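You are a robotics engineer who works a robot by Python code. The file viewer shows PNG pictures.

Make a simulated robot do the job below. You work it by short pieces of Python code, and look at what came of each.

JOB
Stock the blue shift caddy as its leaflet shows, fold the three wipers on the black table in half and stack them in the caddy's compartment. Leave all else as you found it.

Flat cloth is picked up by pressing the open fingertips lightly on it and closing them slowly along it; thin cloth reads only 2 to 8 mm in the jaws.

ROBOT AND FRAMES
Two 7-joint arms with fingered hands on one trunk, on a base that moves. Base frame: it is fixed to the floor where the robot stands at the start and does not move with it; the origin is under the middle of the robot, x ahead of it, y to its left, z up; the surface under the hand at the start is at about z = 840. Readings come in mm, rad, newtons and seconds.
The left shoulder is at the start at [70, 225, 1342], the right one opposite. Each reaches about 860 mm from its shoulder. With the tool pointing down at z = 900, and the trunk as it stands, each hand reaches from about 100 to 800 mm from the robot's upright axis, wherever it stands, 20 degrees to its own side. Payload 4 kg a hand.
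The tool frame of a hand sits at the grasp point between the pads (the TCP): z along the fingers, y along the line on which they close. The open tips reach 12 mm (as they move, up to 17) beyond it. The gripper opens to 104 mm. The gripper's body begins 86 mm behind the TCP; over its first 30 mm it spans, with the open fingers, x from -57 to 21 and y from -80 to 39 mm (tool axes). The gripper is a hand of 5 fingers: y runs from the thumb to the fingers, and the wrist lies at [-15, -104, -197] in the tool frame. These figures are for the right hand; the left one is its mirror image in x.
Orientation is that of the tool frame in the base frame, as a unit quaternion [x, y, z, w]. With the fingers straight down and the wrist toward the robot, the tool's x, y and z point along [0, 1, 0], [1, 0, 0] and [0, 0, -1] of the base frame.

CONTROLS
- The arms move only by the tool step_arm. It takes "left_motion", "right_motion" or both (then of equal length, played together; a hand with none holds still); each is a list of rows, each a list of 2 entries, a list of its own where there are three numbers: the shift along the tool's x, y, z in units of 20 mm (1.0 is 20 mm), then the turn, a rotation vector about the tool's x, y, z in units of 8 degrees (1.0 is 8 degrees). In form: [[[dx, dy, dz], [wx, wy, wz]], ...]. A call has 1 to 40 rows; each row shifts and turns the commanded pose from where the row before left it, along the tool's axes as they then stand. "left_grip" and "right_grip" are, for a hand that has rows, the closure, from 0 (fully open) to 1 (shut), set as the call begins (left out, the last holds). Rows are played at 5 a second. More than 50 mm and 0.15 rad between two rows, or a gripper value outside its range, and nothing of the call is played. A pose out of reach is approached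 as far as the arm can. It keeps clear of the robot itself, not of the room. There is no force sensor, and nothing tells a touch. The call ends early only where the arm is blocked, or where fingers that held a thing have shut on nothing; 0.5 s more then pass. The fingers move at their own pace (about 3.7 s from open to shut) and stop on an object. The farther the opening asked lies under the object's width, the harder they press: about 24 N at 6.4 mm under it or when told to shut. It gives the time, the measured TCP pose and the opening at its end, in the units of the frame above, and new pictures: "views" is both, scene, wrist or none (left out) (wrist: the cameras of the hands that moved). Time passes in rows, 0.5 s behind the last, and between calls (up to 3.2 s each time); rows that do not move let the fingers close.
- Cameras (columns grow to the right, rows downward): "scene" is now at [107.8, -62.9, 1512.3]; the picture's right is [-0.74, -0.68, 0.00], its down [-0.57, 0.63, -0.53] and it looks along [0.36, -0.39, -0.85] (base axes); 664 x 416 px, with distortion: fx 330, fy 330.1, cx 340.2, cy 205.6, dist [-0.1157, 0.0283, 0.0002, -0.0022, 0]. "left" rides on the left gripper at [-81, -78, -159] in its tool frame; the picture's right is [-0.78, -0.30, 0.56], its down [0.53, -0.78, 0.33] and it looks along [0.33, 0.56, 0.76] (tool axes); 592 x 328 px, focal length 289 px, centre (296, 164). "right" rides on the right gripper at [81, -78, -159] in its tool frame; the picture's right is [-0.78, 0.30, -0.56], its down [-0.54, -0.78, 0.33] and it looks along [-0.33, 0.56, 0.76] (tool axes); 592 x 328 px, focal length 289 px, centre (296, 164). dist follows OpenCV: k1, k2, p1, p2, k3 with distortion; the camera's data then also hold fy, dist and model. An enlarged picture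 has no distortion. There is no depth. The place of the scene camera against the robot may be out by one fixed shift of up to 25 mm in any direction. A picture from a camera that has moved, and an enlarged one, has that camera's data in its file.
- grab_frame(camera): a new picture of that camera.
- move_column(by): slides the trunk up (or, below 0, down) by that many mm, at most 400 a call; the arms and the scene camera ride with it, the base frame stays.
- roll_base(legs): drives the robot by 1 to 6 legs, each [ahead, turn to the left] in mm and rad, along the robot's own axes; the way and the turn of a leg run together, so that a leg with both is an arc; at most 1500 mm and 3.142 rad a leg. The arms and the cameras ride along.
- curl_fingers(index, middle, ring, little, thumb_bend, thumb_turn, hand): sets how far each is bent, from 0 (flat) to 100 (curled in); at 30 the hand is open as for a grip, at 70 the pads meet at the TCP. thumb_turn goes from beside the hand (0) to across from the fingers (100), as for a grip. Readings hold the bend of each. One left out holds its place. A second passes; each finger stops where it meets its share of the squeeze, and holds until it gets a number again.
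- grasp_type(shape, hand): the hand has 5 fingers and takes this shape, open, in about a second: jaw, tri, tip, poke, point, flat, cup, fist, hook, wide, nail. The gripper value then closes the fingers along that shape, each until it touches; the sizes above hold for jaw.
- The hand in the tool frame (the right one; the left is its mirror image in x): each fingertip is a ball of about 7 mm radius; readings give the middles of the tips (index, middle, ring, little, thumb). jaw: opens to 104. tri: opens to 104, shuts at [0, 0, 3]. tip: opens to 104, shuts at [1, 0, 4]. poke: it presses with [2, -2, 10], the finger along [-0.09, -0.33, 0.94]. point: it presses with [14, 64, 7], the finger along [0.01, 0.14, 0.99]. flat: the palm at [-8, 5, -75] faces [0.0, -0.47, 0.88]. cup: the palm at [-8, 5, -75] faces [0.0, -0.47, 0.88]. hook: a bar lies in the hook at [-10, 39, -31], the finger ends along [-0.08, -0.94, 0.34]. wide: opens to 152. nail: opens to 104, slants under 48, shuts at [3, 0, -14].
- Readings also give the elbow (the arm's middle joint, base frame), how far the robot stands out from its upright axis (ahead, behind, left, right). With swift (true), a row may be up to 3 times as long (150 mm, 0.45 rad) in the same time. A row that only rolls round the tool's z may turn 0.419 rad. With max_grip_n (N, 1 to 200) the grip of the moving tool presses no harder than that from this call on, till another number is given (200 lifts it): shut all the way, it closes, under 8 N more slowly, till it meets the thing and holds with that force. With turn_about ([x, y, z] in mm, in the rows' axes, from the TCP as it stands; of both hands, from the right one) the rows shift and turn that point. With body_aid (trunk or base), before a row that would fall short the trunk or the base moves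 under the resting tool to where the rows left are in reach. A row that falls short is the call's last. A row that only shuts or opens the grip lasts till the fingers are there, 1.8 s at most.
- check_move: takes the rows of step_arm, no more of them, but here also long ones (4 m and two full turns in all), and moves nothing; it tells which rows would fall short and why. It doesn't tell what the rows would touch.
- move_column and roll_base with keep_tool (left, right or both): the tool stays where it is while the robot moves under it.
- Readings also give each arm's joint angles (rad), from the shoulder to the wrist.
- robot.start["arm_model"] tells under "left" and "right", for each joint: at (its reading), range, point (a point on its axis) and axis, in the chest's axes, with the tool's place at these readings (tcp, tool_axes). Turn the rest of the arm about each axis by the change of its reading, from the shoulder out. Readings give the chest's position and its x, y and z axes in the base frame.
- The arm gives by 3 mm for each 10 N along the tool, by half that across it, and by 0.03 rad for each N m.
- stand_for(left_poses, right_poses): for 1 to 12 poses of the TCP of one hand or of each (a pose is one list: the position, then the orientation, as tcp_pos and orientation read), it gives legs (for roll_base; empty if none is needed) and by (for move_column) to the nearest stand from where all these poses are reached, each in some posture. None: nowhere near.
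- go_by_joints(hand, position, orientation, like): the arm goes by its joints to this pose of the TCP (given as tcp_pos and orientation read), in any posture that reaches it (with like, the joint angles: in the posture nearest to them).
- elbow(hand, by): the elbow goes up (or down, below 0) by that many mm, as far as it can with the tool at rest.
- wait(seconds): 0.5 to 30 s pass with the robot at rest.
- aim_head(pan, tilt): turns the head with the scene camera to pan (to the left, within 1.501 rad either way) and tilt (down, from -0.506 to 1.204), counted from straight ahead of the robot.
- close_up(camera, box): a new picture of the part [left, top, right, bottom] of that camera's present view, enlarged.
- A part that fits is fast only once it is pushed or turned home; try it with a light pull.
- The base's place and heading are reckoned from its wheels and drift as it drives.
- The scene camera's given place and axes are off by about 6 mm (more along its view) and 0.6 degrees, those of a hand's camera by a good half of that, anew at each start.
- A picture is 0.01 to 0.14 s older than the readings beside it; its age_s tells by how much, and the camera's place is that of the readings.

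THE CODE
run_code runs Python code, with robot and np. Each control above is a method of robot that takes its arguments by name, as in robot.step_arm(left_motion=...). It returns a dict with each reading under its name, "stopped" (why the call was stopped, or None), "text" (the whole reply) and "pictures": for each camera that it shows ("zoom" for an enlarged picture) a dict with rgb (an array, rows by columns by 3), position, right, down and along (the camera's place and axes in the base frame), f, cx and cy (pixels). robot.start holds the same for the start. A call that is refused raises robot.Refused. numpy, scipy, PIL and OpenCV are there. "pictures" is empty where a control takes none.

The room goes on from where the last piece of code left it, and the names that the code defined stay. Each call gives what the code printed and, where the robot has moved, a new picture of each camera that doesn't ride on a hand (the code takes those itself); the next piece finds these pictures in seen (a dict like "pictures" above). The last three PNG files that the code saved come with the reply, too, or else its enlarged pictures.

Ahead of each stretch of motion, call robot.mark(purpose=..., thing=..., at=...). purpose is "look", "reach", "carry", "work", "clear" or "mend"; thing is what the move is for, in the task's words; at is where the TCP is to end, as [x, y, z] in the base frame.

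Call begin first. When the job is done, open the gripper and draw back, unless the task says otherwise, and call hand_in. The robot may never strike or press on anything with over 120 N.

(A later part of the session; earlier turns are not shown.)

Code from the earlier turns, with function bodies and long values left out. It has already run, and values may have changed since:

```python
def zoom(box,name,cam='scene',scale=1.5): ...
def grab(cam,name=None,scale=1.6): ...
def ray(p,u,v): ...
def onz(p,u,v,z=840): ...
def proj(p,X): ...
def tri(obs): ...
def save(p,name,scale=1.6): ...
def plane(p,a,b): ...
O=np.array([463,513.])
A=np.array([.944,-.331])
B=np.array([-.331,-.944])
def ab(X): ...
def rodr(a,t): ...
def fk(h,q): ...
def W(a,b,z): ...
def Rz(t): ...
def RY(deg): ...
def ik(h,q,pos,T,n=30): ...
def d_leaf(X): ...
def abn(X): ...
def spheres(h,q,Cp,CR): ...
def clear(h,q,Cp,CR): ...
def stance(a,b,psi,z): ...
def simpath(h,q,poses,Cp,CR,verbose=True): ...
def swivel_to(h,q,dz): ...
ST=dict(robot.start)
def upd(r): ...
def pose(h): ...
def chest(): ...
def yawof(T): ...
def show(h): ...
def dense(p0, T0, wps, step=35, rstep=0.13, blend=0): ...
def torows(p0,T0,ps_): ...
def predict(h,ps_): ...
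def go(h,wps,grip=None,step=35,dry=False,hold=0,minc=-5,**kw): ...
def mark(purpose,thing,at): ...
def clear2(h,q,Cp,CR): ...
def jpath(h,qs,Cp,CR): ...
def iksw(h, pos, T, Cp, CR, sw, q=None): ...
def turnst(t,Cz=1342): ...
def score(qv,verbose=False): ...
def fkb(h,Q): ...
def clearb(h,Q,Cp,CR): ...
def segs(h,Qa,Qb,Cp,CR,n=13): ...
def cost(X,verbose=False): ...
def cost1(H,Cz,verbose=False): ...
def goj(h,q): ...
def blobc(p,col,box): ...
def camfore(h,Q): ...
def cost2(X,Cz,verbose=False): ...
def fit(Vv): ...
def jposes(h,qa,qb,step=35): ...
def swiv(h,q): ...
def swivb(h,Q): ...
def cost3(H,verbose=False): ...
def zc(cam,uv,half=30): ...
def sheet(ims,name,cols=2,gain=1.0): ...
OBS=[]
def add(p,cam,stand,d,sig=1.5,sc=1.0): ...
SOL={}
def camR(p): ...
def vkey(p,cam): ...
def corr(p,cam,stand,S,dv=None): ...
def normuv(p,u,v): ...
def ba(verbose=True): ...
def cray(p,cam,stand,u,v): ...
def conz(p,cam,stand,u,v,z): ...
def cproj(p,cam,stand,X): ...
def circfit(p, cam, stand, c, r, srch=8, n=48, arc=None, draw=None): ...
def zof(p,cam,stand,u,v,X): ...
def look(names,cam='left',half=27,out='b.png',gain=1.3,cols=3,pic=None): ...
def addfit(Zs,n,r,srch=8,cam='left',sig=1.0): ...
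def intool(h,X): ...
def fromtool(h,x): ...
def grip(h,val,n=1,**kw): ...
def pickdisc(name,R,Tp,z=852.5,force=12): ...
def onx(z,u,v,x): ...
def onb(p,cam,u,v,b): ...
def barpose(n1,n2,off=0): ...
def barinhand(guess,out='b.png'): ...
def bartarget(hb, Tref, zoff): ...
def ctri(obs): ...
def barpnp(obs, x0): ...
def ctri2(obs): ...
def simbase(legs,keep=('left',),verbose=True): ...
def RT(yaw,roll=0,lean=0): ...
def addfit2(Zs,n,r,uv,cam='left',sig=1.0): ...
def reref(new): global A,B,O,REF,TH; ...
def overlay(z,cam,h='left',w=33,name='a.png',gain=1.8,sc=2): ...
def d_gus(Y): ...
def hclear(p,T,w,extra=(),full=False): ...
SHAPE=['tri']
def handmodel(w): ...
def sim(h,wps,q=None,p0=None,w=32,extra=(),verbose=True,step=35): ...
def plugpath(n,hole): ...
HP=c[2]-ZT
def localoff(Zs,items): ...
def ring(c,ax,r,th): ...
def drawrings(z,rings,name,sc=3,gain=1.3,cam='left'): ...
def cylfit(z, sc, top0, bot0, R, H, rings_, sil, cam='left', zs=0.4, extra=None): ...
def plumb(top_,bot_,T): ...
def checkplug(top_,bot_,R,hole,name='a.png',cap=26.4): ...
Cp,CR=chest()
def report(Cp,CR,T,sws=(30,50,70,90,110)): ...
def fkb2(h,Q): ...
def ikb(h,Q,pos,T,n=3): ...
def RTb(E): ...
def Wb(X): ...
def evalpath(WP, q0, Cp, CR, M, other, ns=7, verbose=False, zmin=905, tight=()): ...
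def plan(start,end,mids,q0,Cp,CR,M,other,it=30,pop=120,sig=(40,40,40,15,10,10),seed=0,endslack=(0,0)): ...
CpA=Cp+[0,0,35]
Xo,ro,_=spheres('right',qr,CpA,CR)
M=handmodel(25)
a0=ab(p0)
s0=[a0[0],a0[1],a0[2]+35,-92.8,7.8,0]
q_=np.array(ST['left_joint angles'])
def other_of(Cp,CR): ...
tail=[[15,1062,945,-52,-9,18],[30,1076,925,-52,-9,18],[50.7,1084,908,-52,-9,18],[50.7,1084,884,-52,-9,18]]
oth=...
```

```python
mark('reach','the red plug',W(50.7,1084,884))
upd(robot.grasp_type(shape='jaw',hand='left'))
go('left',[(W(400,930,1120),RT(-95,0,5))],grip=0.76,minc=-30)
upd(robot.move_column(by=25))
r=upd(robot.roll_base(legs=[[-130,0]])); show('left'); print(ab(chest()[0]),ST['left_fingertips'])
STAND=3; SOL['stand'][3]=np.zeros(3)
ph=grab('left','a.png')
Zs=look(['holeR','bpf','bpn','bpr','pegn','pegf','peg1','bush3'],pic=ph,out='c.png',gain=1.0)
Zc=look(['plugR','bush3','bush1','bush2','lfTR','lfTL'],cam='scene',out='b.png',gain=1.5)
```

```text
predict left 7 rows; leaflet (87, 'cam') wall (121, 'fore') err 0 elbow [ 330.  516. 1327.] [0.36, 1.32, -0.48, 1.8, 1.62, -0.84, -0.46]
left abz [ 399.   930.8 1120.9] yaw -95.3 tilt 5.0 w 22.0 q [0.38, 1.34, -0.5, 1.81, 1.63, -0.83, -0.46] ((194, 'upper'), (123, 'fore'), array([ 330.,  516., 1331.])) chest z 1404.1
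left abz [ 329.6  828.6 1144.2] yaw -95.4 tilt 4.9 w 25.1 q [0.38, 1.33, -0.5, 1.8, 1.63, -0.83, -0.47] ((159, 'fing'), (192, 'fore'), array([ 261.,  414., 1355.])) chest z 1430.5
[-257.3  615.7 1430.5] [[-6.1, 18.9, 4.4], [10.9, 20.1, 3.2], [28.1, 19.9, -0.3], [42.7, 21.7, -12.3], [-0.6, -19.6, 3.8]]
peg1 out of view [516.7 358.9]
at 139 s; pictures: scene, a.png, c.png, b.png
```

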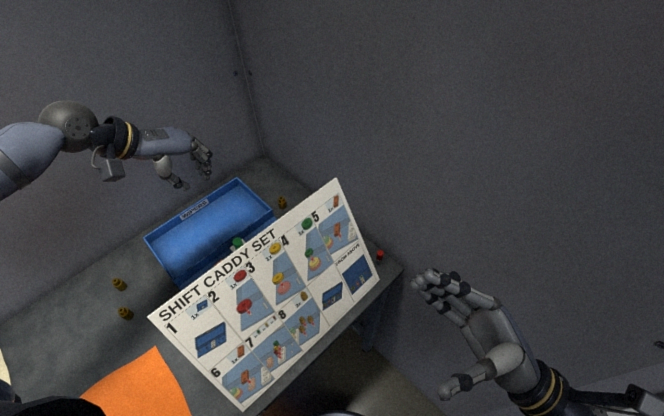

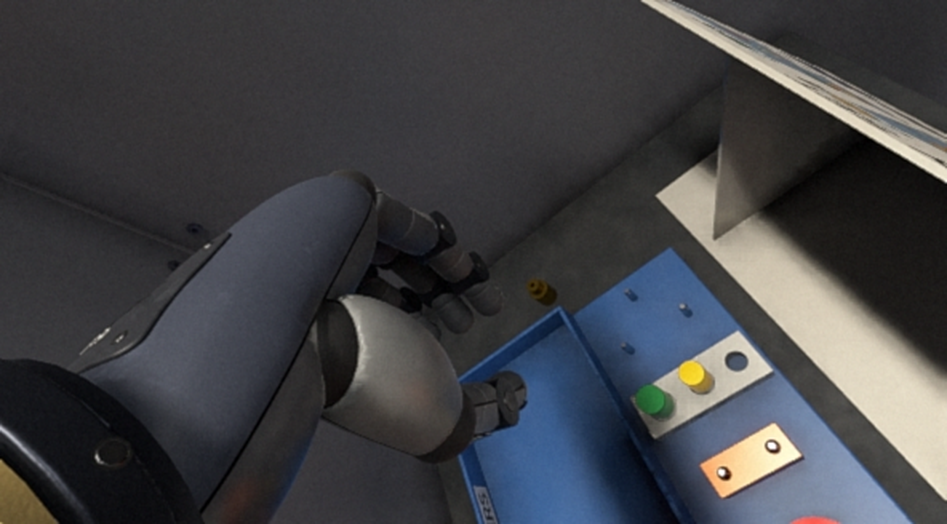

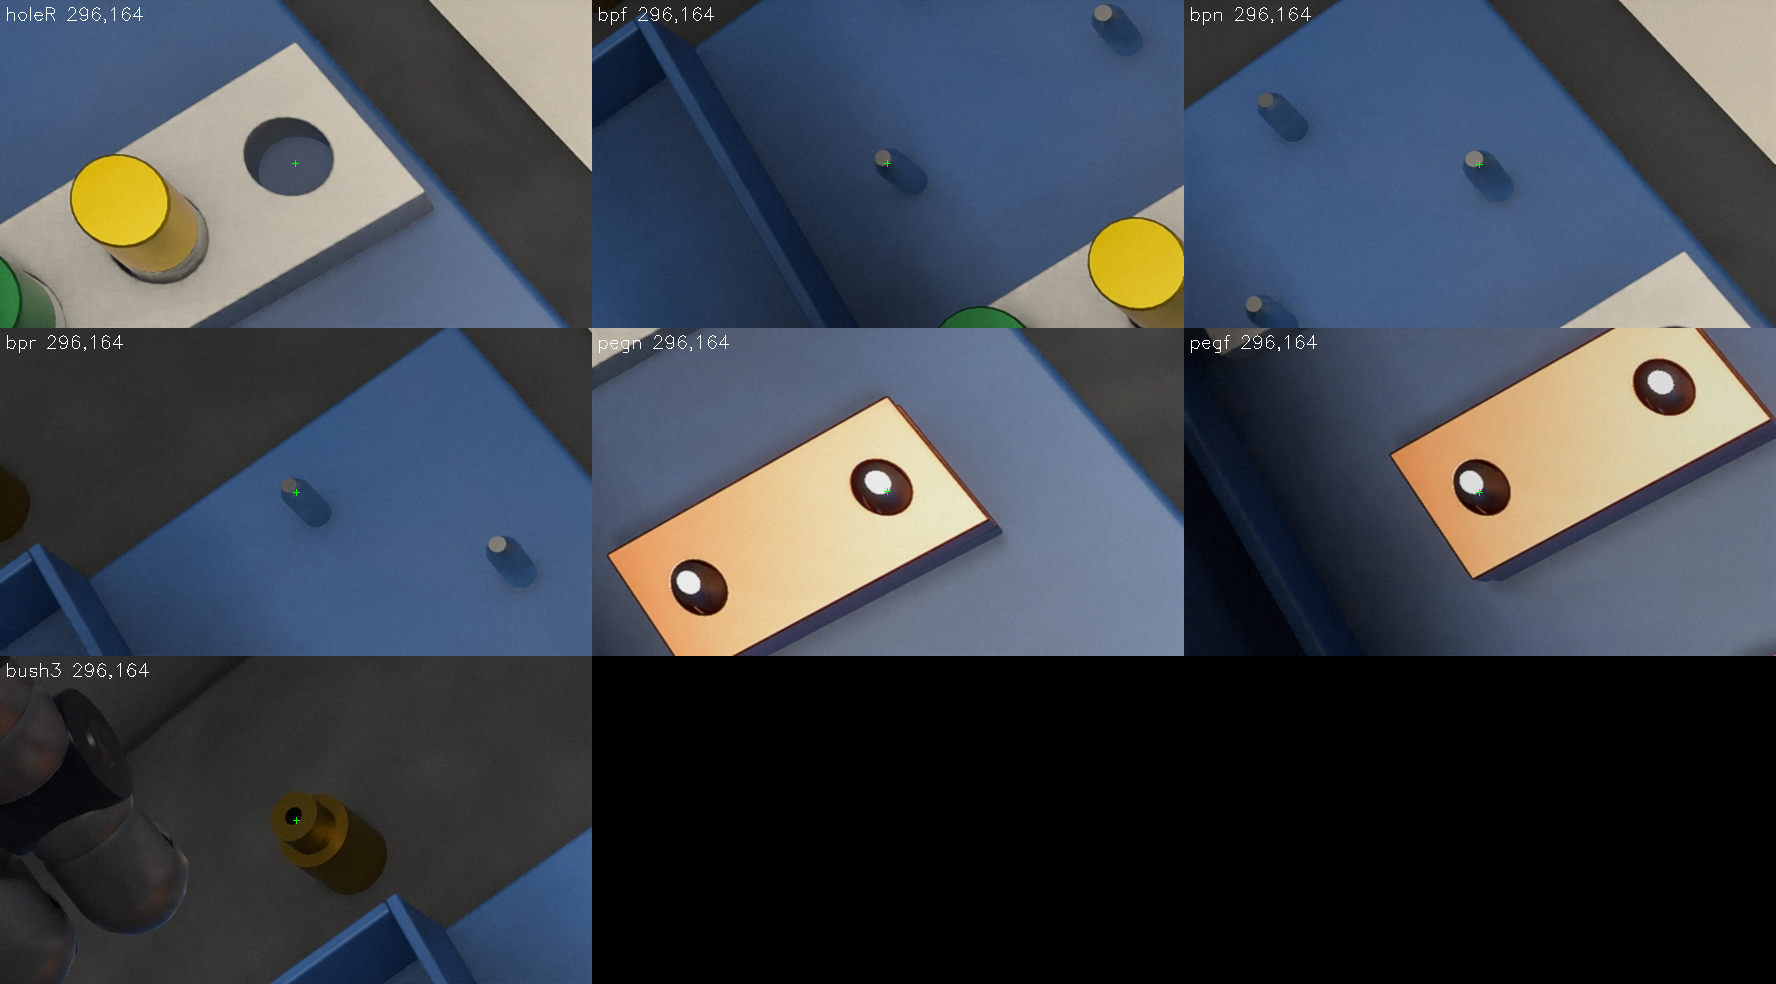

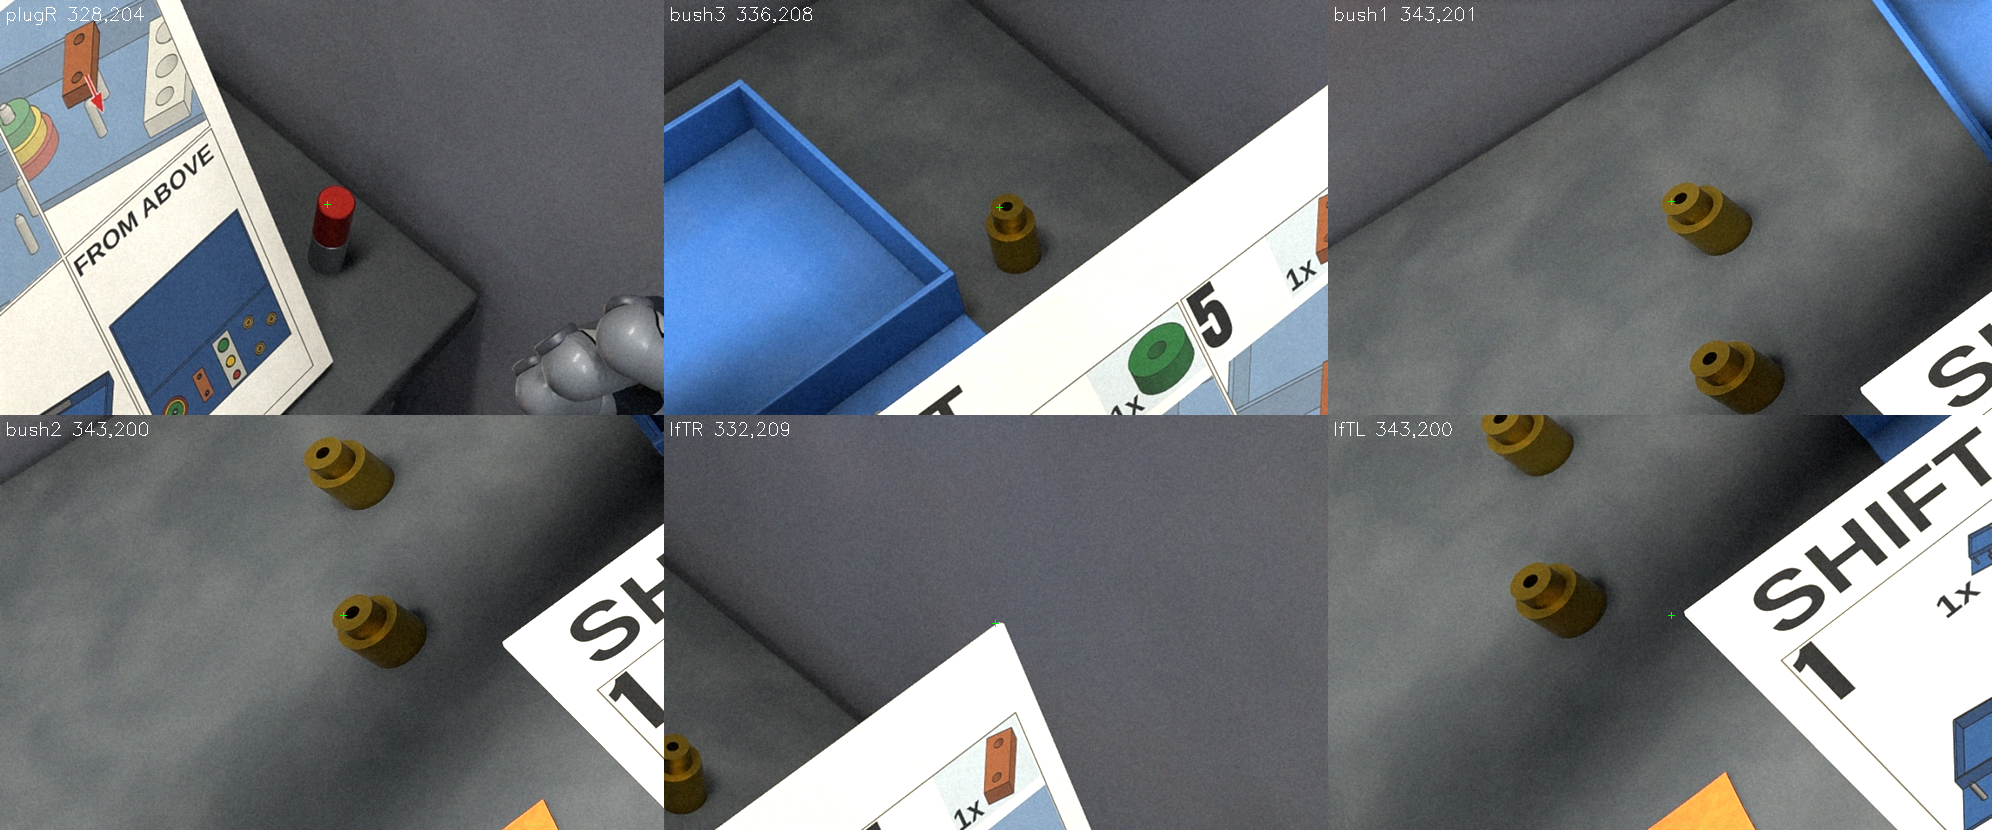

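```python
for n,r_,uv in [('holeR',8.6,(288,156)),('pegn',2.1,(286,154)),('pegf',2.1,(287,154)),('bpf',2,(290,158)),('bpn',2,(290,159)),('bpr',2,(289,158)),('bush3',2.75,(293,159))]: addfit2(Zs,n,r_,uv)
for n,uv in dict(plugR=(336,202),bush3=(343,206),bush1=(352,198.5),bush2=(351.5,196.5),lfTR=(339,207),lfTL=(356,198)).items(): add(Zc[n],'scene',3,{n:uv})
add(ph,'left',3,dict(lfTR=(644/1.6,1/1.6)),1.0)
ba(False); reref(3); ba(False); print({n:(ab(SOL['P'][n]),SOL['sd'][n]) for n in ('plugR','lfTR','lfTL','holeR')})
Cp,CR=chest(); oth=other_of(Cp,CR); p0,T0=pose('left'); sB=np.r_[ab(p0),-95.4,0,5]; top_=[215,1020,1150,-92,0,10]
_,_,Q=evalpath(np.array([[sB,top_]],float),np.array(ST['left_joint angles']),Cp,CR,M,oth,verbose=True,ns=10)
q1=swivel_to('left',Q[0],135); print(swiv('left',q1))
down=[top_,[110,1045,1135,-85,-3,10],[45,1058,1030,-68,-6,14],[15,1062,945,-52,-9,18]]
_,_,Qg=evalpath(np.array([down+tail[1:]],float),q1,Cp,CR,M,oth,verbose=True,ns=10)
def wp6(L,step=None): return [(W(*w[:3]),RT(*w[3:]))+((step,) if step else ()) for w in L]
go('left',wp6([top_]),minc=-30)
upd(robot.elbow(hand='left',by=135)); show('left'); print(swiv('left',ST['left_joint angles']))
```

```text
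holeR d 17.3 [-0.4 -2.2  0. ] e 0.05 [287.9 156.3]
pegn d 4.3 [-0.3 -2.1  0. ] e 0.04 [286.  154.3]
pegf d 4.4 [-0.4 -2.1  0. ] e 0.01 [287.3 154.3]
bpf d 4.2 [-0.4 -2.   0. ] e 0.03 [291.  157.9]
bpn d 4.1 [-0.3 -1.9  0. ] e 0.00 [290.1 159.1]
bpr d 4.0 [-0.4 -2.8  0. ] e 0.07 [289.  157.6]
bush3 d 5.3 [-0.5 -1.7  0. ] e 0.07 [293.4 159.9]
rms 2.676723485764442 2.7495125876743987 [('left', 3, 'lfTR', np.float64(36.5)), ('scene', 1, 'lfTR', np.float64(3.6)), ('left', 1, 'cML', np.float64(2.1)), ('scene', 2, 'lfTL', np.float64(1.9)), ('left', 1, 'cBL', np.float64(1.5))]
cam {'left': array([-3.8,  0.9,  0.2, -3.5, -0.4, -3.1]), 'right': array([-1.2, -1. , -0.2, -3.5, -3.4, -4.5]), 'scene': array([ 4.7,  8. ,  3.8, -0.4,  1.2,  2. ])} sd left [1.  0.8 1.4 1.5 1.2 1.4] stand {2: array([0., 0., 0.]), 0: array([-2.2, -0.5, 13.9]), 1: array([-1. ,  0. ,  5.7]), 3: array([ 0.8,  2.2, -0.1])}
rms 2.675316267874652 2.7479635603345915 [('left', 3, 'lfTR', np.float64(36.5)), ('scene', 1, 'lfTR', np.float64(3.6)), ('left', 1, 'cML', np.float64(2.1)), ('scene', 2, 'lfTL', np.float64(1.9)), ('left', 1, 'cBL', np.float64(1.5))]
cam {'left': array([-3.9,  0.9,  0.2, -3.5, -0.4, -3.1]), 'right': array([-1.1, -1. , -0.2, -3.5, -3.4, -4.5]), 'scene': array([ 4.7,  8. ,  3.8, -0.4,  1.2,  2. ])} sd left [1.  0.8 1.4 1.4 1.2 1.4] stand {3: array([0., 0., 0.]), 0: array([-2.9, -2.6, 13.8]), 1: array([-1.8, -2.1,  5.7]), 2: array([-0.7, -2.1, -0.1])}
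{'plugR': (array([  50.5, 1083. ,  891.8]), array([1. , 1.2, 1.9])), 'lfTR': (array([ 173.7, 1055.5, 1091.2]), array([1.7, 2.7, 3.5])), 'lfTL': (array([ 175.8,  624.1, 1091.2]), array([2.4, 1. , 3.5])), 'holeR': (array([254.2, 850.5, 866.8]), array([0.7, 0.7, 1.8]))}
[ 215. 1020. 1150.  -92.    0.   10.] [103.  53.  56. 218. 247. 102.  60. 172.] [0.74, 0.74, -0.73, 1.75, 0.97, -1.02, 0.07] 57
93
[ 110. 1045. 1135.  -85.   -3.   10.] [168.  25.  31.  95. 237.  91.  60. 124.] [1.26, 0.7, -1.56, 1.91, 0.59, -0.95, 0.98] 86
[  45. 1058. 1030.  -68.   -6.   14.] [ 82.  33.  25.  36. 184.  91.  60. 197.] [0.98, 0.38, -1.62, 1.75, 0.07, -1.29, 1.41] 75
[  15. 1062.  945.  -52.   -9.   18.] [ 40.  22.  25.  31. 138.  76.  60. 263.] [0.8, 0.1, -1.66, 1.37, -0.15, -1.47, 1.66] 66
[  30. 1076.  925.  -52.   -9.   18.] [ 41.   3.  11.  54. 137.  72.  60. 275.] [0.8, 0.08, -1.66, 1.25, -0.15, -1.38, 1.67] 67
[  51. 1084.  908.  -52.   -9.   18.] [ 44.   1.   3.  74. 138.  72.  60. 257.] [0.8, 0.08, -1.66, 1.15, -0.16, -1.28, 1.69] 69
[  51. 1084.  884.  -52.   -9.   18.] [ 45.   9.   3.  92. 130.  66.  60. 245.] [0.77, 0.04, -1.68, 1.04, -0.18, -1.22, 1.73] 70
predict left 7 rows; leaflet (58, 'thumb') wall (57, 'fing') err 0 elbow [ 246.  582. 1253.] [0.74, 0.74, -0.73, 1.75, 0.96, -1.02, 0.07]
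left abz [ 212.7 1017.5 1152.5] yaw -92.2 tilt 10.0 w 25.1 q [0.74, 0.73, -0.72, 1.75, 0.97, -1.03, 0.06] ((60, 'thumb'), (60, 'fing'), array([ 243.,  580., 1253.])) chest z 1430.6
left abz [ 213.  1017.9 1152.7] yaw -92.1 tilt 10.1 w 25.1 q [1.36, 0.92, -1.6, 1.75, 1.12, -0.61, 0.39] ((59, 'thumb'), (60, 'fing'), array([ 292.,  581., 1385.])) chest z 1430.6
92
at 143 s; pictures: scene
```

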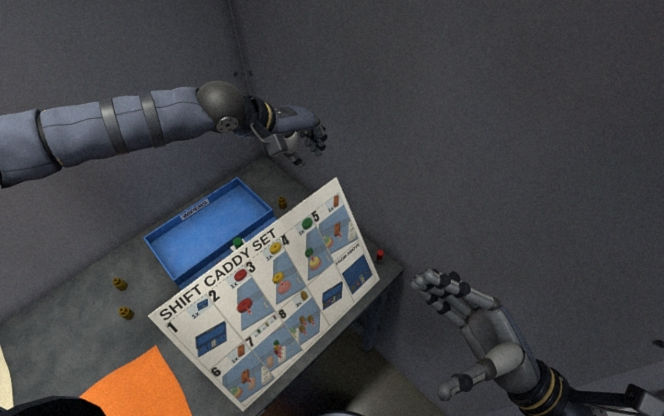

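```python
OBS[:]=[o for o in OBS if not(o[1]=='left' and o[3]=='lfTR')]
ba(False); print({n:ab(SOL['P'][n]) for n in ('plugR','lfTR','lfTL')})
ph0=grab('left','b.png'); Z0=look(['plugR','lfTR'],pic=ph0,out=None)
go('left',wp6(down[1:3]),minc=-30,step=30)
ph=grab('left','a.png')
Zs=look(['plugR',('lfBR',W(13,1048,845))],pic=ph,out=None,half=36)
sheet([z['rgb'] for z in list(Z0.values())+list(Zs.values())],'c.png',gain=1.6); print(list(Z0),list(Zs))
```

```text
rms 0.32343905106544835 0.5066526853757601 [('left', 1, 'cML', np.float64(2.2)), ('scene', 1, 'lfTR', np.float64(1.8)), ('left', 1, 'cBL', np.float64(1.5)), ('scene', 1, 'lfTL', np.float64(1.5)), ('scene', 2, 'plugG', np.float64(1.4))]
cam {'left': array([-3.6,  0.9,  0.4, -3.7, -1.1, -2.3]), 'right': array([-1.4, -1. , -0.1, -3.4, -3.4, -4.4]), 'scene': array([ 4.7,  6.2,  2.9, -2.1,  1.7,  1.5])} sd left [1.  0.8 1.4 1.5 1.2 1.4] stand {3: array([0., 0., 0.]), 0: array([-2.7, -2.8, 13.7]), 1: array([-1.5, -2. ,  5.6]), 2: array([-0.3, -1.8, -0.5])}
{'plugR': array([  50.5, 1083.6,  891.7]), 'lfTR': array([ 168.1, 1050.4, 1101.6]), 'lfTL': array([ 170.2,  626.6, 1101.6])}
predict left 9 rows; leaflet (34, 'thumb') wall (24, 'fing') err 0 elbow [ 196.  703. 1254.] [0.98, 0.38, -1.61, 1.73, 0.07, -1.28, 1.4]
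left abz [  44.2 1059.1 1030.3] yaw -68.0 tilt 15.3 w 25.1 q [0.98, 0.38, -1.61, 1.74, 0.07, -1.28, 1.4] ((42, 'fing'), (23, 'fing'), array([ 196.,  703., 1254.])) chest z 1430.4
['plugR', 'lfTR'] ['plugR', 'lfBR']
at 145 s; pictures: scene, b.png, a.png, c.png
```

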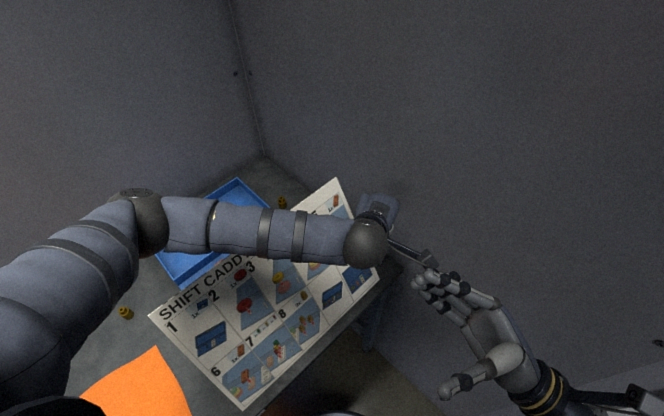

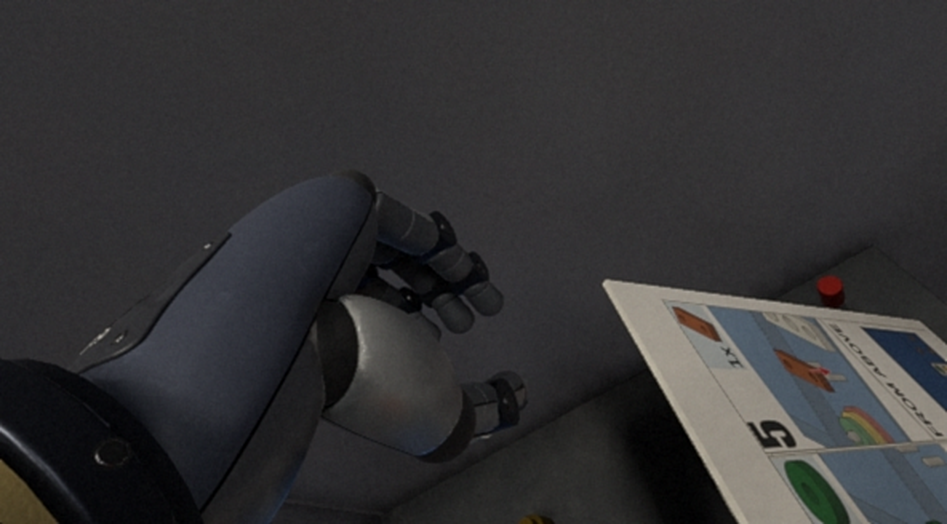

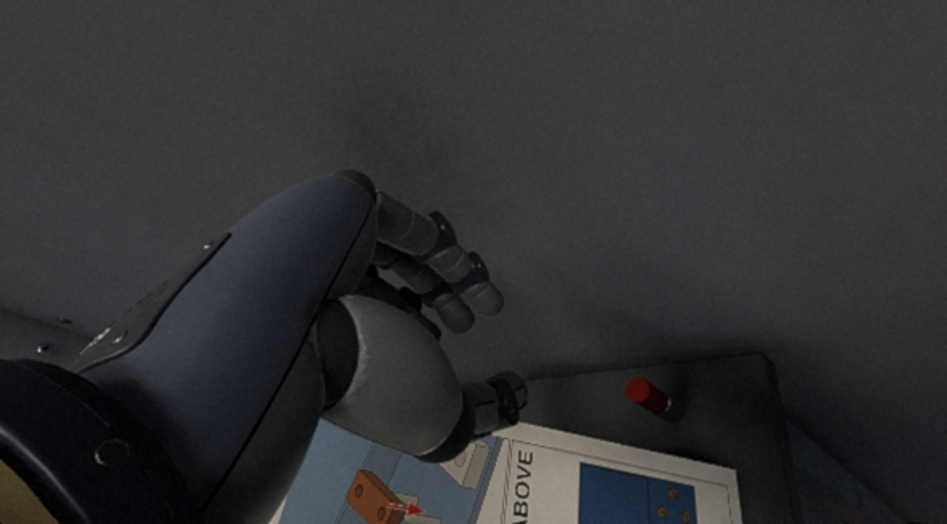

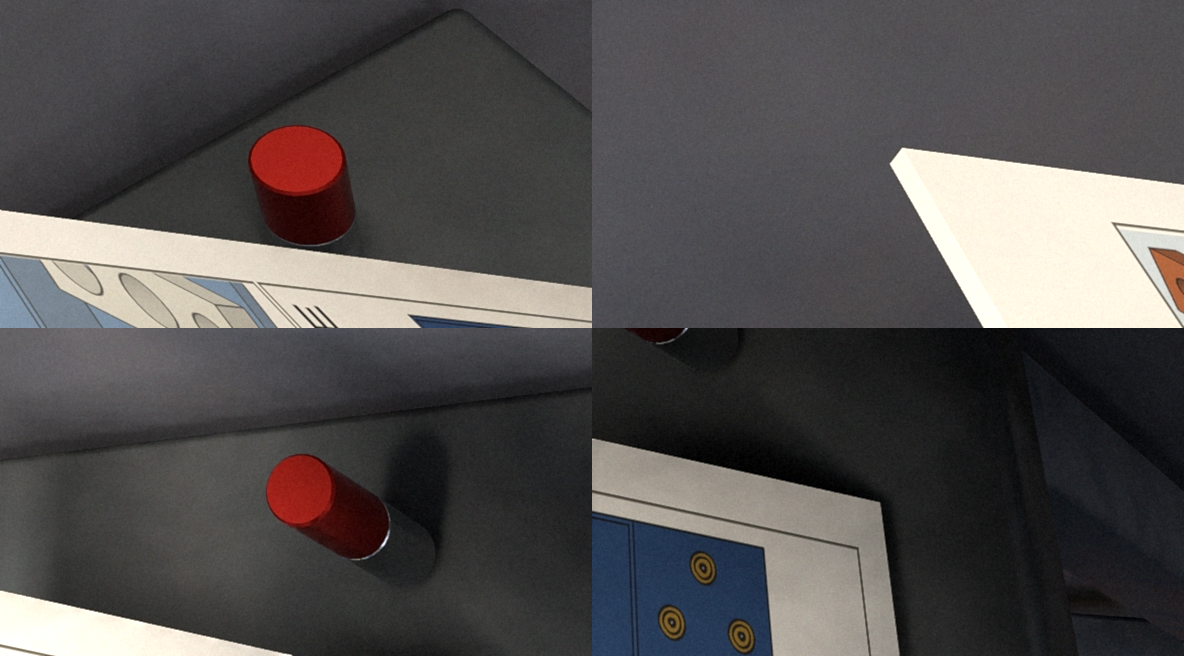

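```python
import inspect
print('tail',tail); print('down',down); print('top_',top_)
show('left'); show('right')
print({k:np.round(v,1).tolist() for k,v in SOL['P'].items()})
```

```text
tail [[15, 1062, 945, -52, -9, 18], [30, 1076, 925, -52, -9, 18], [50.7, 1084, 908, -52, -9, 18], [50.7, 1084, 884, -52, -9, 18]]
down [[215, 1020, 1150, -92, 0, 10], [110, 1045, 1135, -85, -3, 10], [45, 1058, 1030, -68, -6, 14], [15, 1062, 945, -52, -9, 18]]
top_ [215, 1020, 1150, -92, 0, 10]
left abz [  44.2 1059.1 1030.3] yaw -68.0 tilt 15.3 w 25.1 q [0.98, 0.38, -1.61, 1.74, 0.07, -1.28, 1.4] ((42, 'fing'), (23, 'fing'), array([ 196.,  703., 1254.])) chest z 1430.4
right abz [-168.3  869.3 1256.3] yaw -43.5 tilt 110.7 w 103.7 q [-0.6, 0.22, 0.02, 2.27, 2.12, -1.02, 0.03] ((310, 'fing'), (143, 'fore'), array([-560.,  695., 1152.])) chest z 1430.4
{'bar1l': [786.0, -165.0, 854.8], 'bar1r': [777.3, -204.0, 854.8], 'bar2f': [674.0, -224.8, 854.8], 'bar2n': [634.6, -218.4, 854.8], 'bpf': [467.8, -455.8, 870.3], 'bpn': [407.2, -435.0, 870.3], 'bpr': [422.9, -487.6, 870.2], 'bush1': [713.0, -170.5, 878.7], 'bush2': [639.5, -123.7, 878.7], 'bush3': [476.1, -578.1, 878.7], 'cBL': [741.3, -298.0, 879.6], 'cBR': [641.3, -589.4, 879.6], 'cML': [577.6, -239.9, 879.5], 'cMR': [476.1, -532.0, 879.6], 'green': [360.6, -76.0, 854.6], 'holeG': [490.1, -396.7, 866.6], 'holeR': [422.2, -373.2, 866.6], 'holeY': [453.4, -384.0, 866.6], 'lfTL': [415.2, -134.2, 1101.6], 'lfTR': [275.7, -534.2, 1101.6], 'lfbase': [450.9, -148.3, 843.5], 'o2': [528.2, -102.6, 842.0], 'peg1': [502.7, -256.4, 904.8], 'pegf': [498.8, -329.0, 888.8], 'pegn': [461.0, -315.9, 888.8], 'plugG': [565.8, -660.8, 891.7], 'plugR': [153.7, -527.4, 891.7], 'plugY': [501.6, -646.4, 891.7], 'red': [636.1, -44.8, 854.5], 'yel': [541.9, -167.6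, 854.6]}
at 145 s; pictures: none, as the robot has not moved
```

```python
print(ab(SOL['P']['plugR']), ab(SOL['P']['holeR']))
wps=wp6(tail)
q=sim('left',wps,w=25)
for w_ in wps: print(ab(w_[0]).round(), hclear(w_[0],w_[1],25,extra=[(50.5,1083.6,8,891.7)],full=True))
p=grab('left','a.png',2.0)
p2=grab('scene','b.png',1.8)
```

```text
[  50.5 1083.6  891.7] [254.4 850.4 866.6]
[  15. 1063.  945.] err 0 hand 20 arm leaf/wall/other/body [ 39. 130.  45. 143.] sw 66 [0.8, 0.1, -1.65, 1.35, -0.15, -1.46, 1.65]
[  30. 1077.  925.] err 0 hand 2 arm leaf/wall/other/body [ 42. 116.  69. 142.] sw 67 [0.79, 0.08, -1.65, 1.23, -0.15, -1.36, 1.67]
[  51. 1085.  908.] err 0 hand 2 arm leaf/wall/other/body [ 45. 108.  90. 143.] sw 69 [0.79, 0.07, -1.65, 1.13, -0.16, -1.27, 1.68]
[  51. 1085.  884.] err 0 hand 3 arm leaf/wall/other/body [ 47. 108. 107. 135.] sw 69 [0.77, 0.03, -1.67, 1.02, -0.18, -1.21, 1.72]
[  15. 1063.  945.] [(np.float64(20.4), [28.0, 20.0, 0.0]), (np.float64(25.0), [-12.0, 37.0, -36.0]), (np.float64(51.0), [-6.0, 20.0, 4.0])]
[  30. 1077.  925.] [(np.float64(1.6), [42.0, 10.0, -12.0]), (np.float64(10.9), [-12.0, 37.0, -36.0]), (np.float64(29.1), [-6.0, 20.0, 4.0])]
[  51. 1085.  908.] [(np.float64(11.3), [0.0, -20.0, 3.0]), (np.float64(2.9), [-12.0, 37.0, -36.0]), (np.float64(3.6), [0.0, -20.0, 3.0])]
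[  51. 1085.  884.] [(np.float64(7.6), [46.0, 21.0, -83.0]), (np.float64(2.9), [-12.0, 37.0, -36.0]), (np.float64(1.1), [0.0, -20.0, 3.0])]
at 145 s; pictures: a.png, b.png
```

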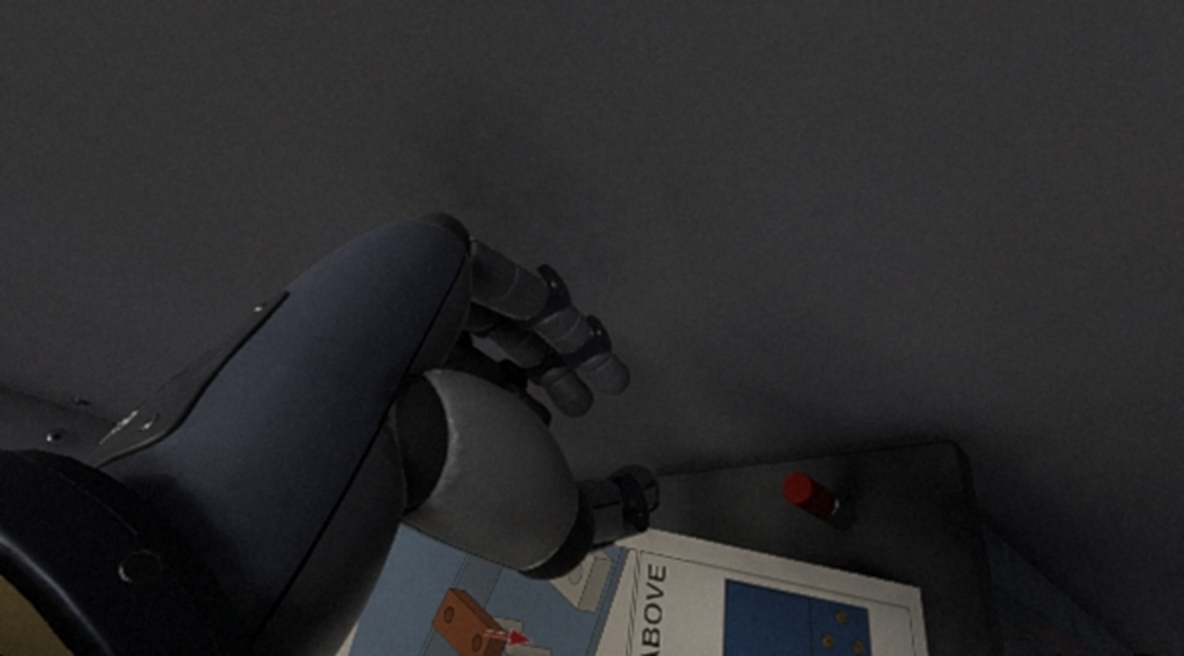

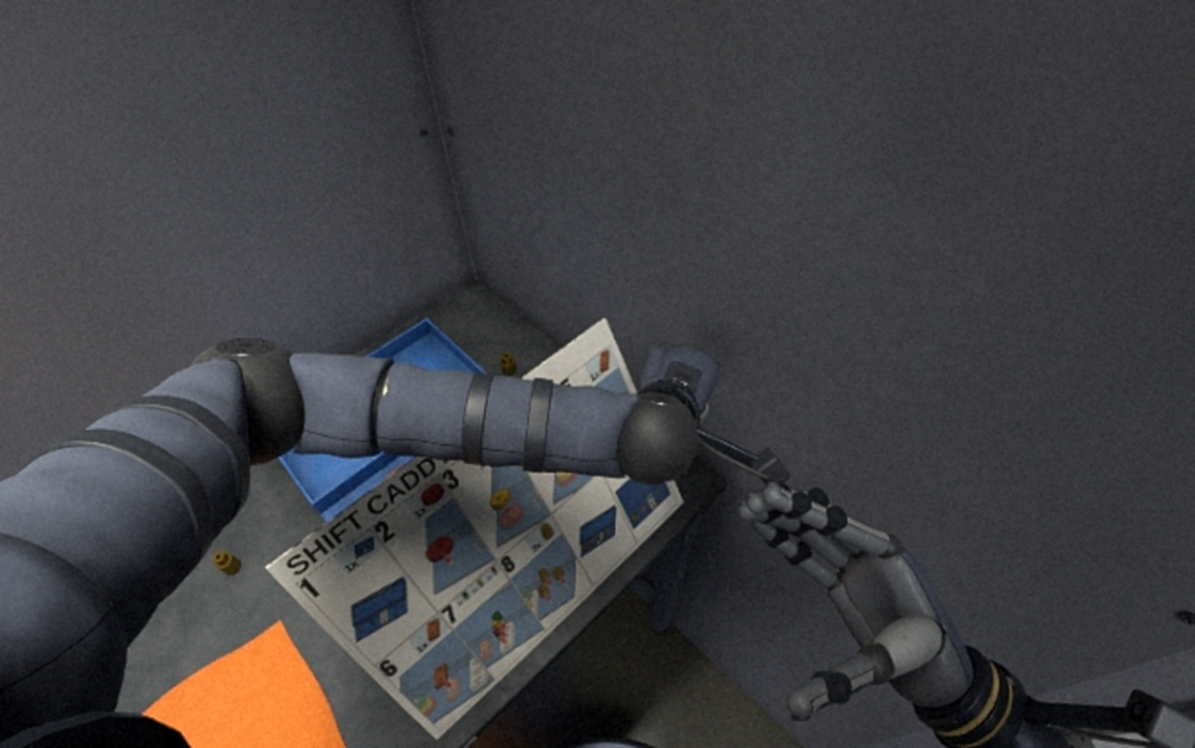

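```python
print(np.linalg.norm(A),np.linalg.norm(B),A@B, W(50.5,1083.6,0)-SOL['P']['plugR'])
Tg=RT(-52,-9,18); PR=SOL['P']['plugR'].copy()
for zt in (884,882,880,878):
    pg=np.r_[PR[:2],zt]-Tg@np.array([2.5,0,3.5]); print(zt,ab(pg),hclear(pg,Tg,25,extra=[(50.5,1083.6,8,891.7)],full=True))
print(ST['left_fingertips'])
print([ (Tg@np.array(t)).round(1) for t in ST['left_fingertips']] if not isinstance(ST['left_fingertips'],dict) else {k:(Tg@np.array(t)).round(1) for k,t in ST['left_fingertips'].items()})
```

```text
1.0003484392950288 1.000348439295029 -1.4417872760558646e-18 [  -0.2   -0.7 -891.7]
884 [  47.5 1084.7  886.9] [(np.float64(10.9), [0.0, -20.0, 3.0]), (np.float64(3.0), [-12.0, 37.0, -36.0]), (np.float64(3.2), [0.0, -20.0, 3.0])]
882 [  47.5 1084.7  884.9] [(np.float64(10.5), [46.0, 21.0, -83.0]), (np.float64(3.0), [-12.0, 37.0, -36.0]), (np.float64(3.2), [0.0, -20.0, 3.0])]
880 [  47.5 1084.7  882.9] [(np.float64(9.6), [46.0, 21.0, -83.0]), (np.float64(3.0), [-12.0, 37.0, -36.0]), (np.float64(3.2), [0.0, -20.0, 3.0])]
878 [  47.5 1084.7  880.9] [(np.float64(8.6), [46.0, 21.0, -83.0]), (np.float64(3.0), [-12.0, 37.0, -36.0]), (np.float64(3.2), [0.0, -20.0, 3.0])]
[[-6.1, 18.9, 4.4], [10.9, 20.1, 3.2], [28.1, 19.9, -0.3], [42.7, 21.7, -12.3], [-0.6, -19.6, 3.8]]
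[array([  1.4, -20.3,   0.8]), array([ 17. , -14.8,   4.8]), array([31.9, -7.5, 10.6]), array([42.9, -0.9, 24.6]), array([-5.7, 16.5, -9.7])]
at 145 s; pictures: none, as the robot has not moved
```

```python
def W(a,b,z):
    p=O+(a*A+b*B)/(A@A); return np.array([p[0],p[1],z])
pg=np.r_[PR[:2],880]-Tg@np.array([2.5,0,3.5])
mark('reach','red plug',pg)
wps=wp6([[15,1063,945,-52,-9,18]])+wp6([[28,1078,925,-52,-9,18]],18)+[(pg+[0,0,26],Tg,14)]
sim('left',wps,w=25)
r=go('left',wps,minc=-30)
ph=grab('left','a.png',2.0)
Zs=look(['plugR'],half=40,pic=ph)
print(localoff(Zs,[('plugR',7.4,None)]))
```

```text
[  15. 1063.  945.] err 0 hand 20 arm leaf/wall/other/body [ 40. 130.  45. 143.] sw 66 [0.8, 0.1, -1.65, 1.35, -0.15, -1.46, 1.65]
[  28. 1078.  925.] err 0 hand 4 arm leaf/wall/other/body [ 43. 115.  69. 142.] sw 67 [0.79, 0.07, -1.65, 1.22, -0.15, -1.36, 1.67]
[  48. 1085.  909.] err 0 hand 2 arm leaf/wall/other/body [ 46. 108.  88. 143.] sw 69 [0.79, 0.07, -1.65, 1.14, -0.16, -1.28, 1.68]
predict left 7 rows; leaflet (15, 'fing') wall (0, 'fing') err 0 elbow [  97.  738. 1197.] [0.79, 0.07, -1.65, 1.14, -0.16, -1.28, 1.68]
left abz [  48.  1084.   908.1] yaw -52.0 tilt 19.9 w 25.1 q [0.78, 0.07, -1.64, 1.13, -0.17, -1.27, 1.67] ((14, 'thumb'), (1, 'fing'), array([  97.,  736., 1195.])) chest z 1431.2
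plugR d 15.9 e 0.10 [0.12, -0.47, 0.0]
[[ 0.1 -0.5  0. ]]
at 147 s; pictures: scene, a.png, b.png
```

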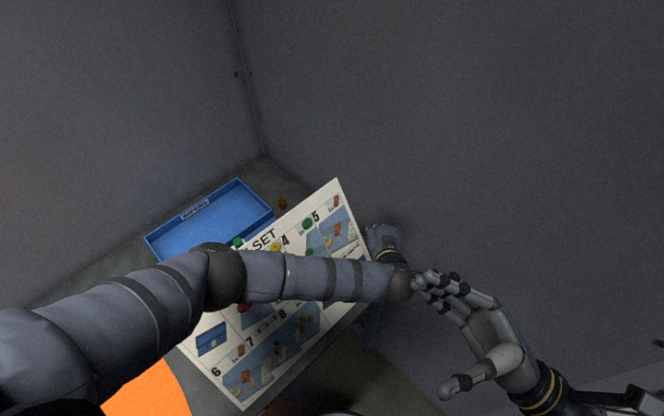

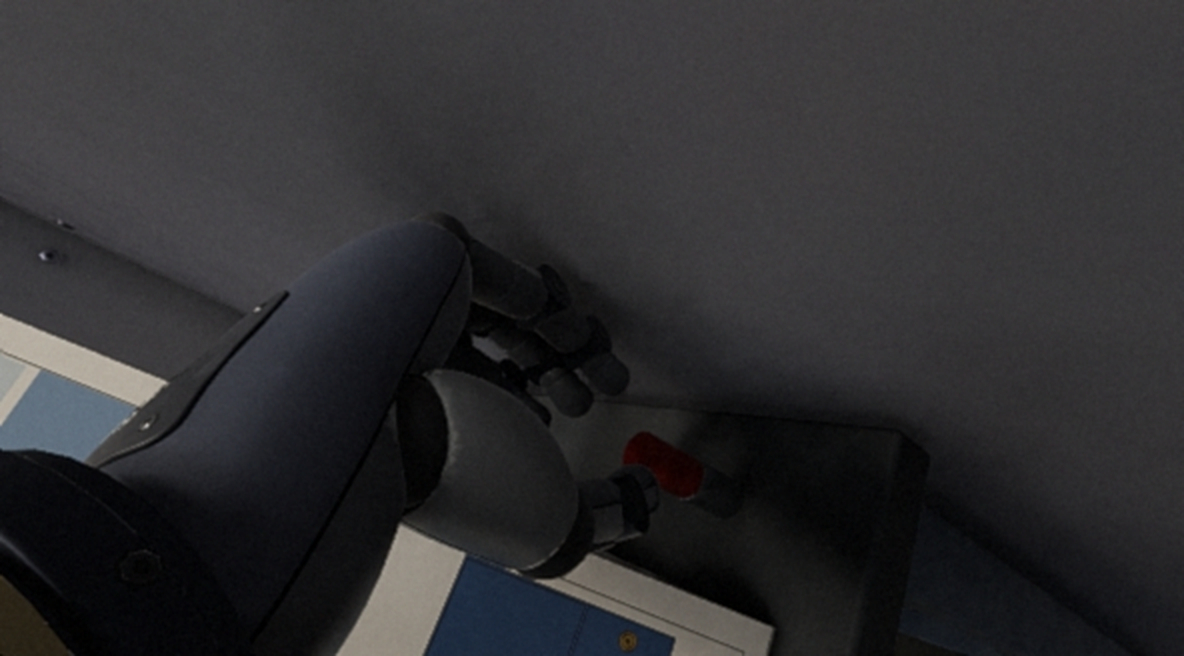

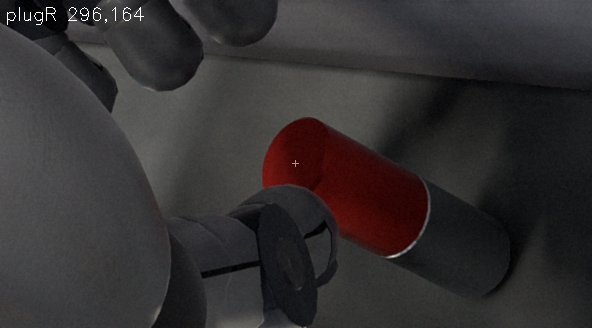

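```python
print(ST['left_fingertips'])
r=go('left',[(pg+[0,-0.2,0],Tg,13)],minc=-30)
print(ST['left_fingertips'])
pre=pose('left')
r=grip('left',1.0,max_grip_n=12)
show('left')
ph=grab('left','a.png',2.0)
Zs=look(['plugR'],half=45,pic=ph,gain=1.6)
print(intool('left',PR), intool('left',PR-[0,0,HP]))
```

```text
[[-6.1, 18.9, 4.4], [10.9, 20.1, 3.2], [28.1, 19.9, -0.3], [42.7, 21.7, -12.3], [-0.6, -19.6, 3.8]]
predict left 2 rows; leaflet (2, 'thumb') wall (0, 'fing') err 0 elbow [  80.  738. 1189.] [0.75, 0.02, -1.65, 1.01, -0.2, -1.21, 1.71]
left abz [  47.9 1085.7  883.4] yaw -52.1 tilt 20.1 w 25.1 q [0.76, 0.02, -1.67, 1.01, -0.19, -1.21, 1.72] ((2, 'thumb'), (-2, 'fing'), array([  81.,  740., 1191.])) chest z 1430.8
[[-6.1, 18.9, 4.4], [10.9, 20.1, 3.2], [28.1, 19.9, -0.3], [42.7, 21.7, -12.3], [-0.6, -19.6, 3.8]]
grip 8.9 [[-5.6, 10.5, 4.1], [11.9, 12.4, 3.7], [27.7, 6.6, 2.2], [43.0, 8.0, -12.1], [-0.1, -12.4, 3.1]]
left abz [  47.7 1084.5  883.2] yaw -52.0 tilt 20.0 w 8.9 q [0.76, 0.02, -1.67, 1.02, -0.19, -1.21, 1.72] ((2, 'thumb'), (0, 'fing'), array([  81.,  739., 1190.])) chest z 1430.8
[ 4.   3.6 -7.3] [ -3.6 -11.9  40.2]
at 149 s; pictures: scene, a.png, b.png
```

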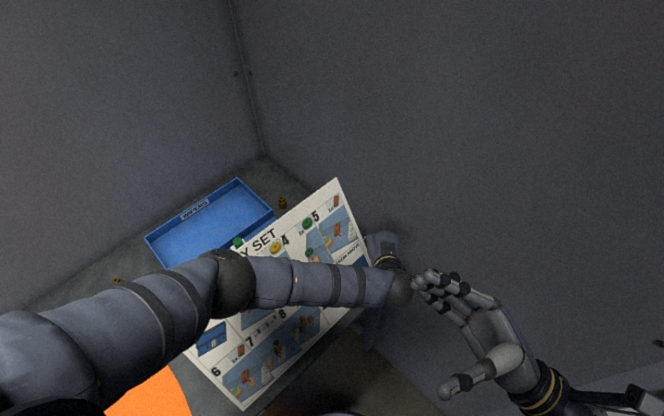

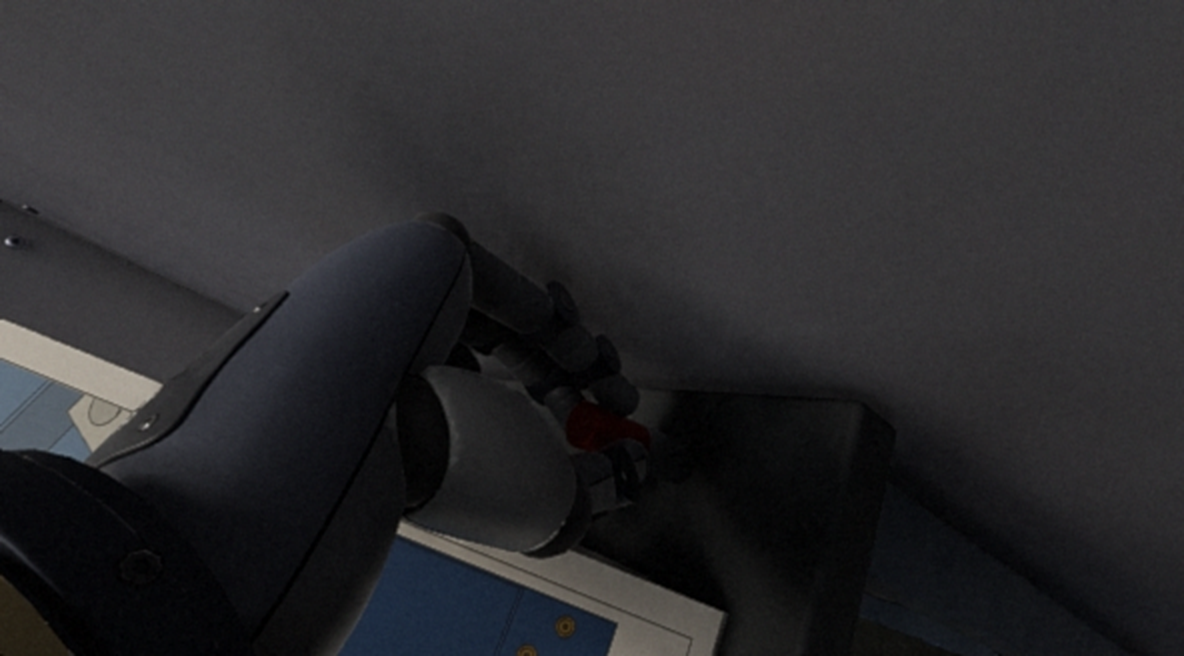

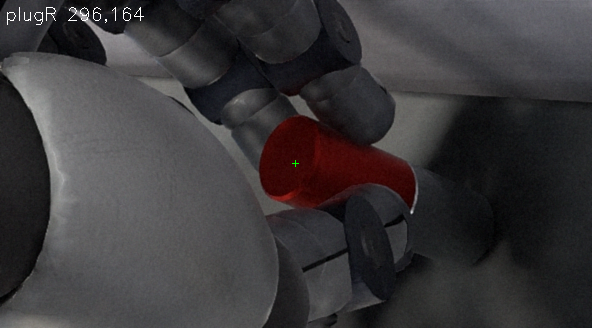

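```python
topR,botR=intool('left',PR), intool('left',PR-[0,0,HP])
HR=SOL['P']['holeR'].copy()
mark('carry','red plug',HR+[0,0,25])
p0,T0=pose('left')
r=go('left',[(p0+[0,0,26],T0,13)],minc=-30)
print(ST['left_fingertips'])
z=checkplug(topR,botR,8,HR,'a.png')
p=grab('left','b.png',2.0)
```

```text
predict left 2 rows; leaflet (8, 'thumb') wall (0, 'fing') err 0 elbow [  97.  738. 1197.] [0.79, 0.07, -1.65, 1.13, -0.16, -1.28, 1.68]
left abz [  48.6 1084.2  909.3] yaw -52.0 tilt 20.0 w 8.7 q [0.78, 0.07, -1.64, 1.14, -0.17, -1.28, 1.67] ((14, 'thumb'), (1, 'fing'), array([  97.,  736., 1196.])) chest z 1430.8
[[-5.6, 10.5, 4.1], [11.9, 12.4, 3.7], [27.7, 6.6, 2.2], [43.0, 8.0, -12.1], [-0.9, -11.6, 3.4]]
bottom - hole [-267.5 -154.3    0.8] tilt [0. 0.]
at 150 s; pictures: scene, a.png, b.png
```

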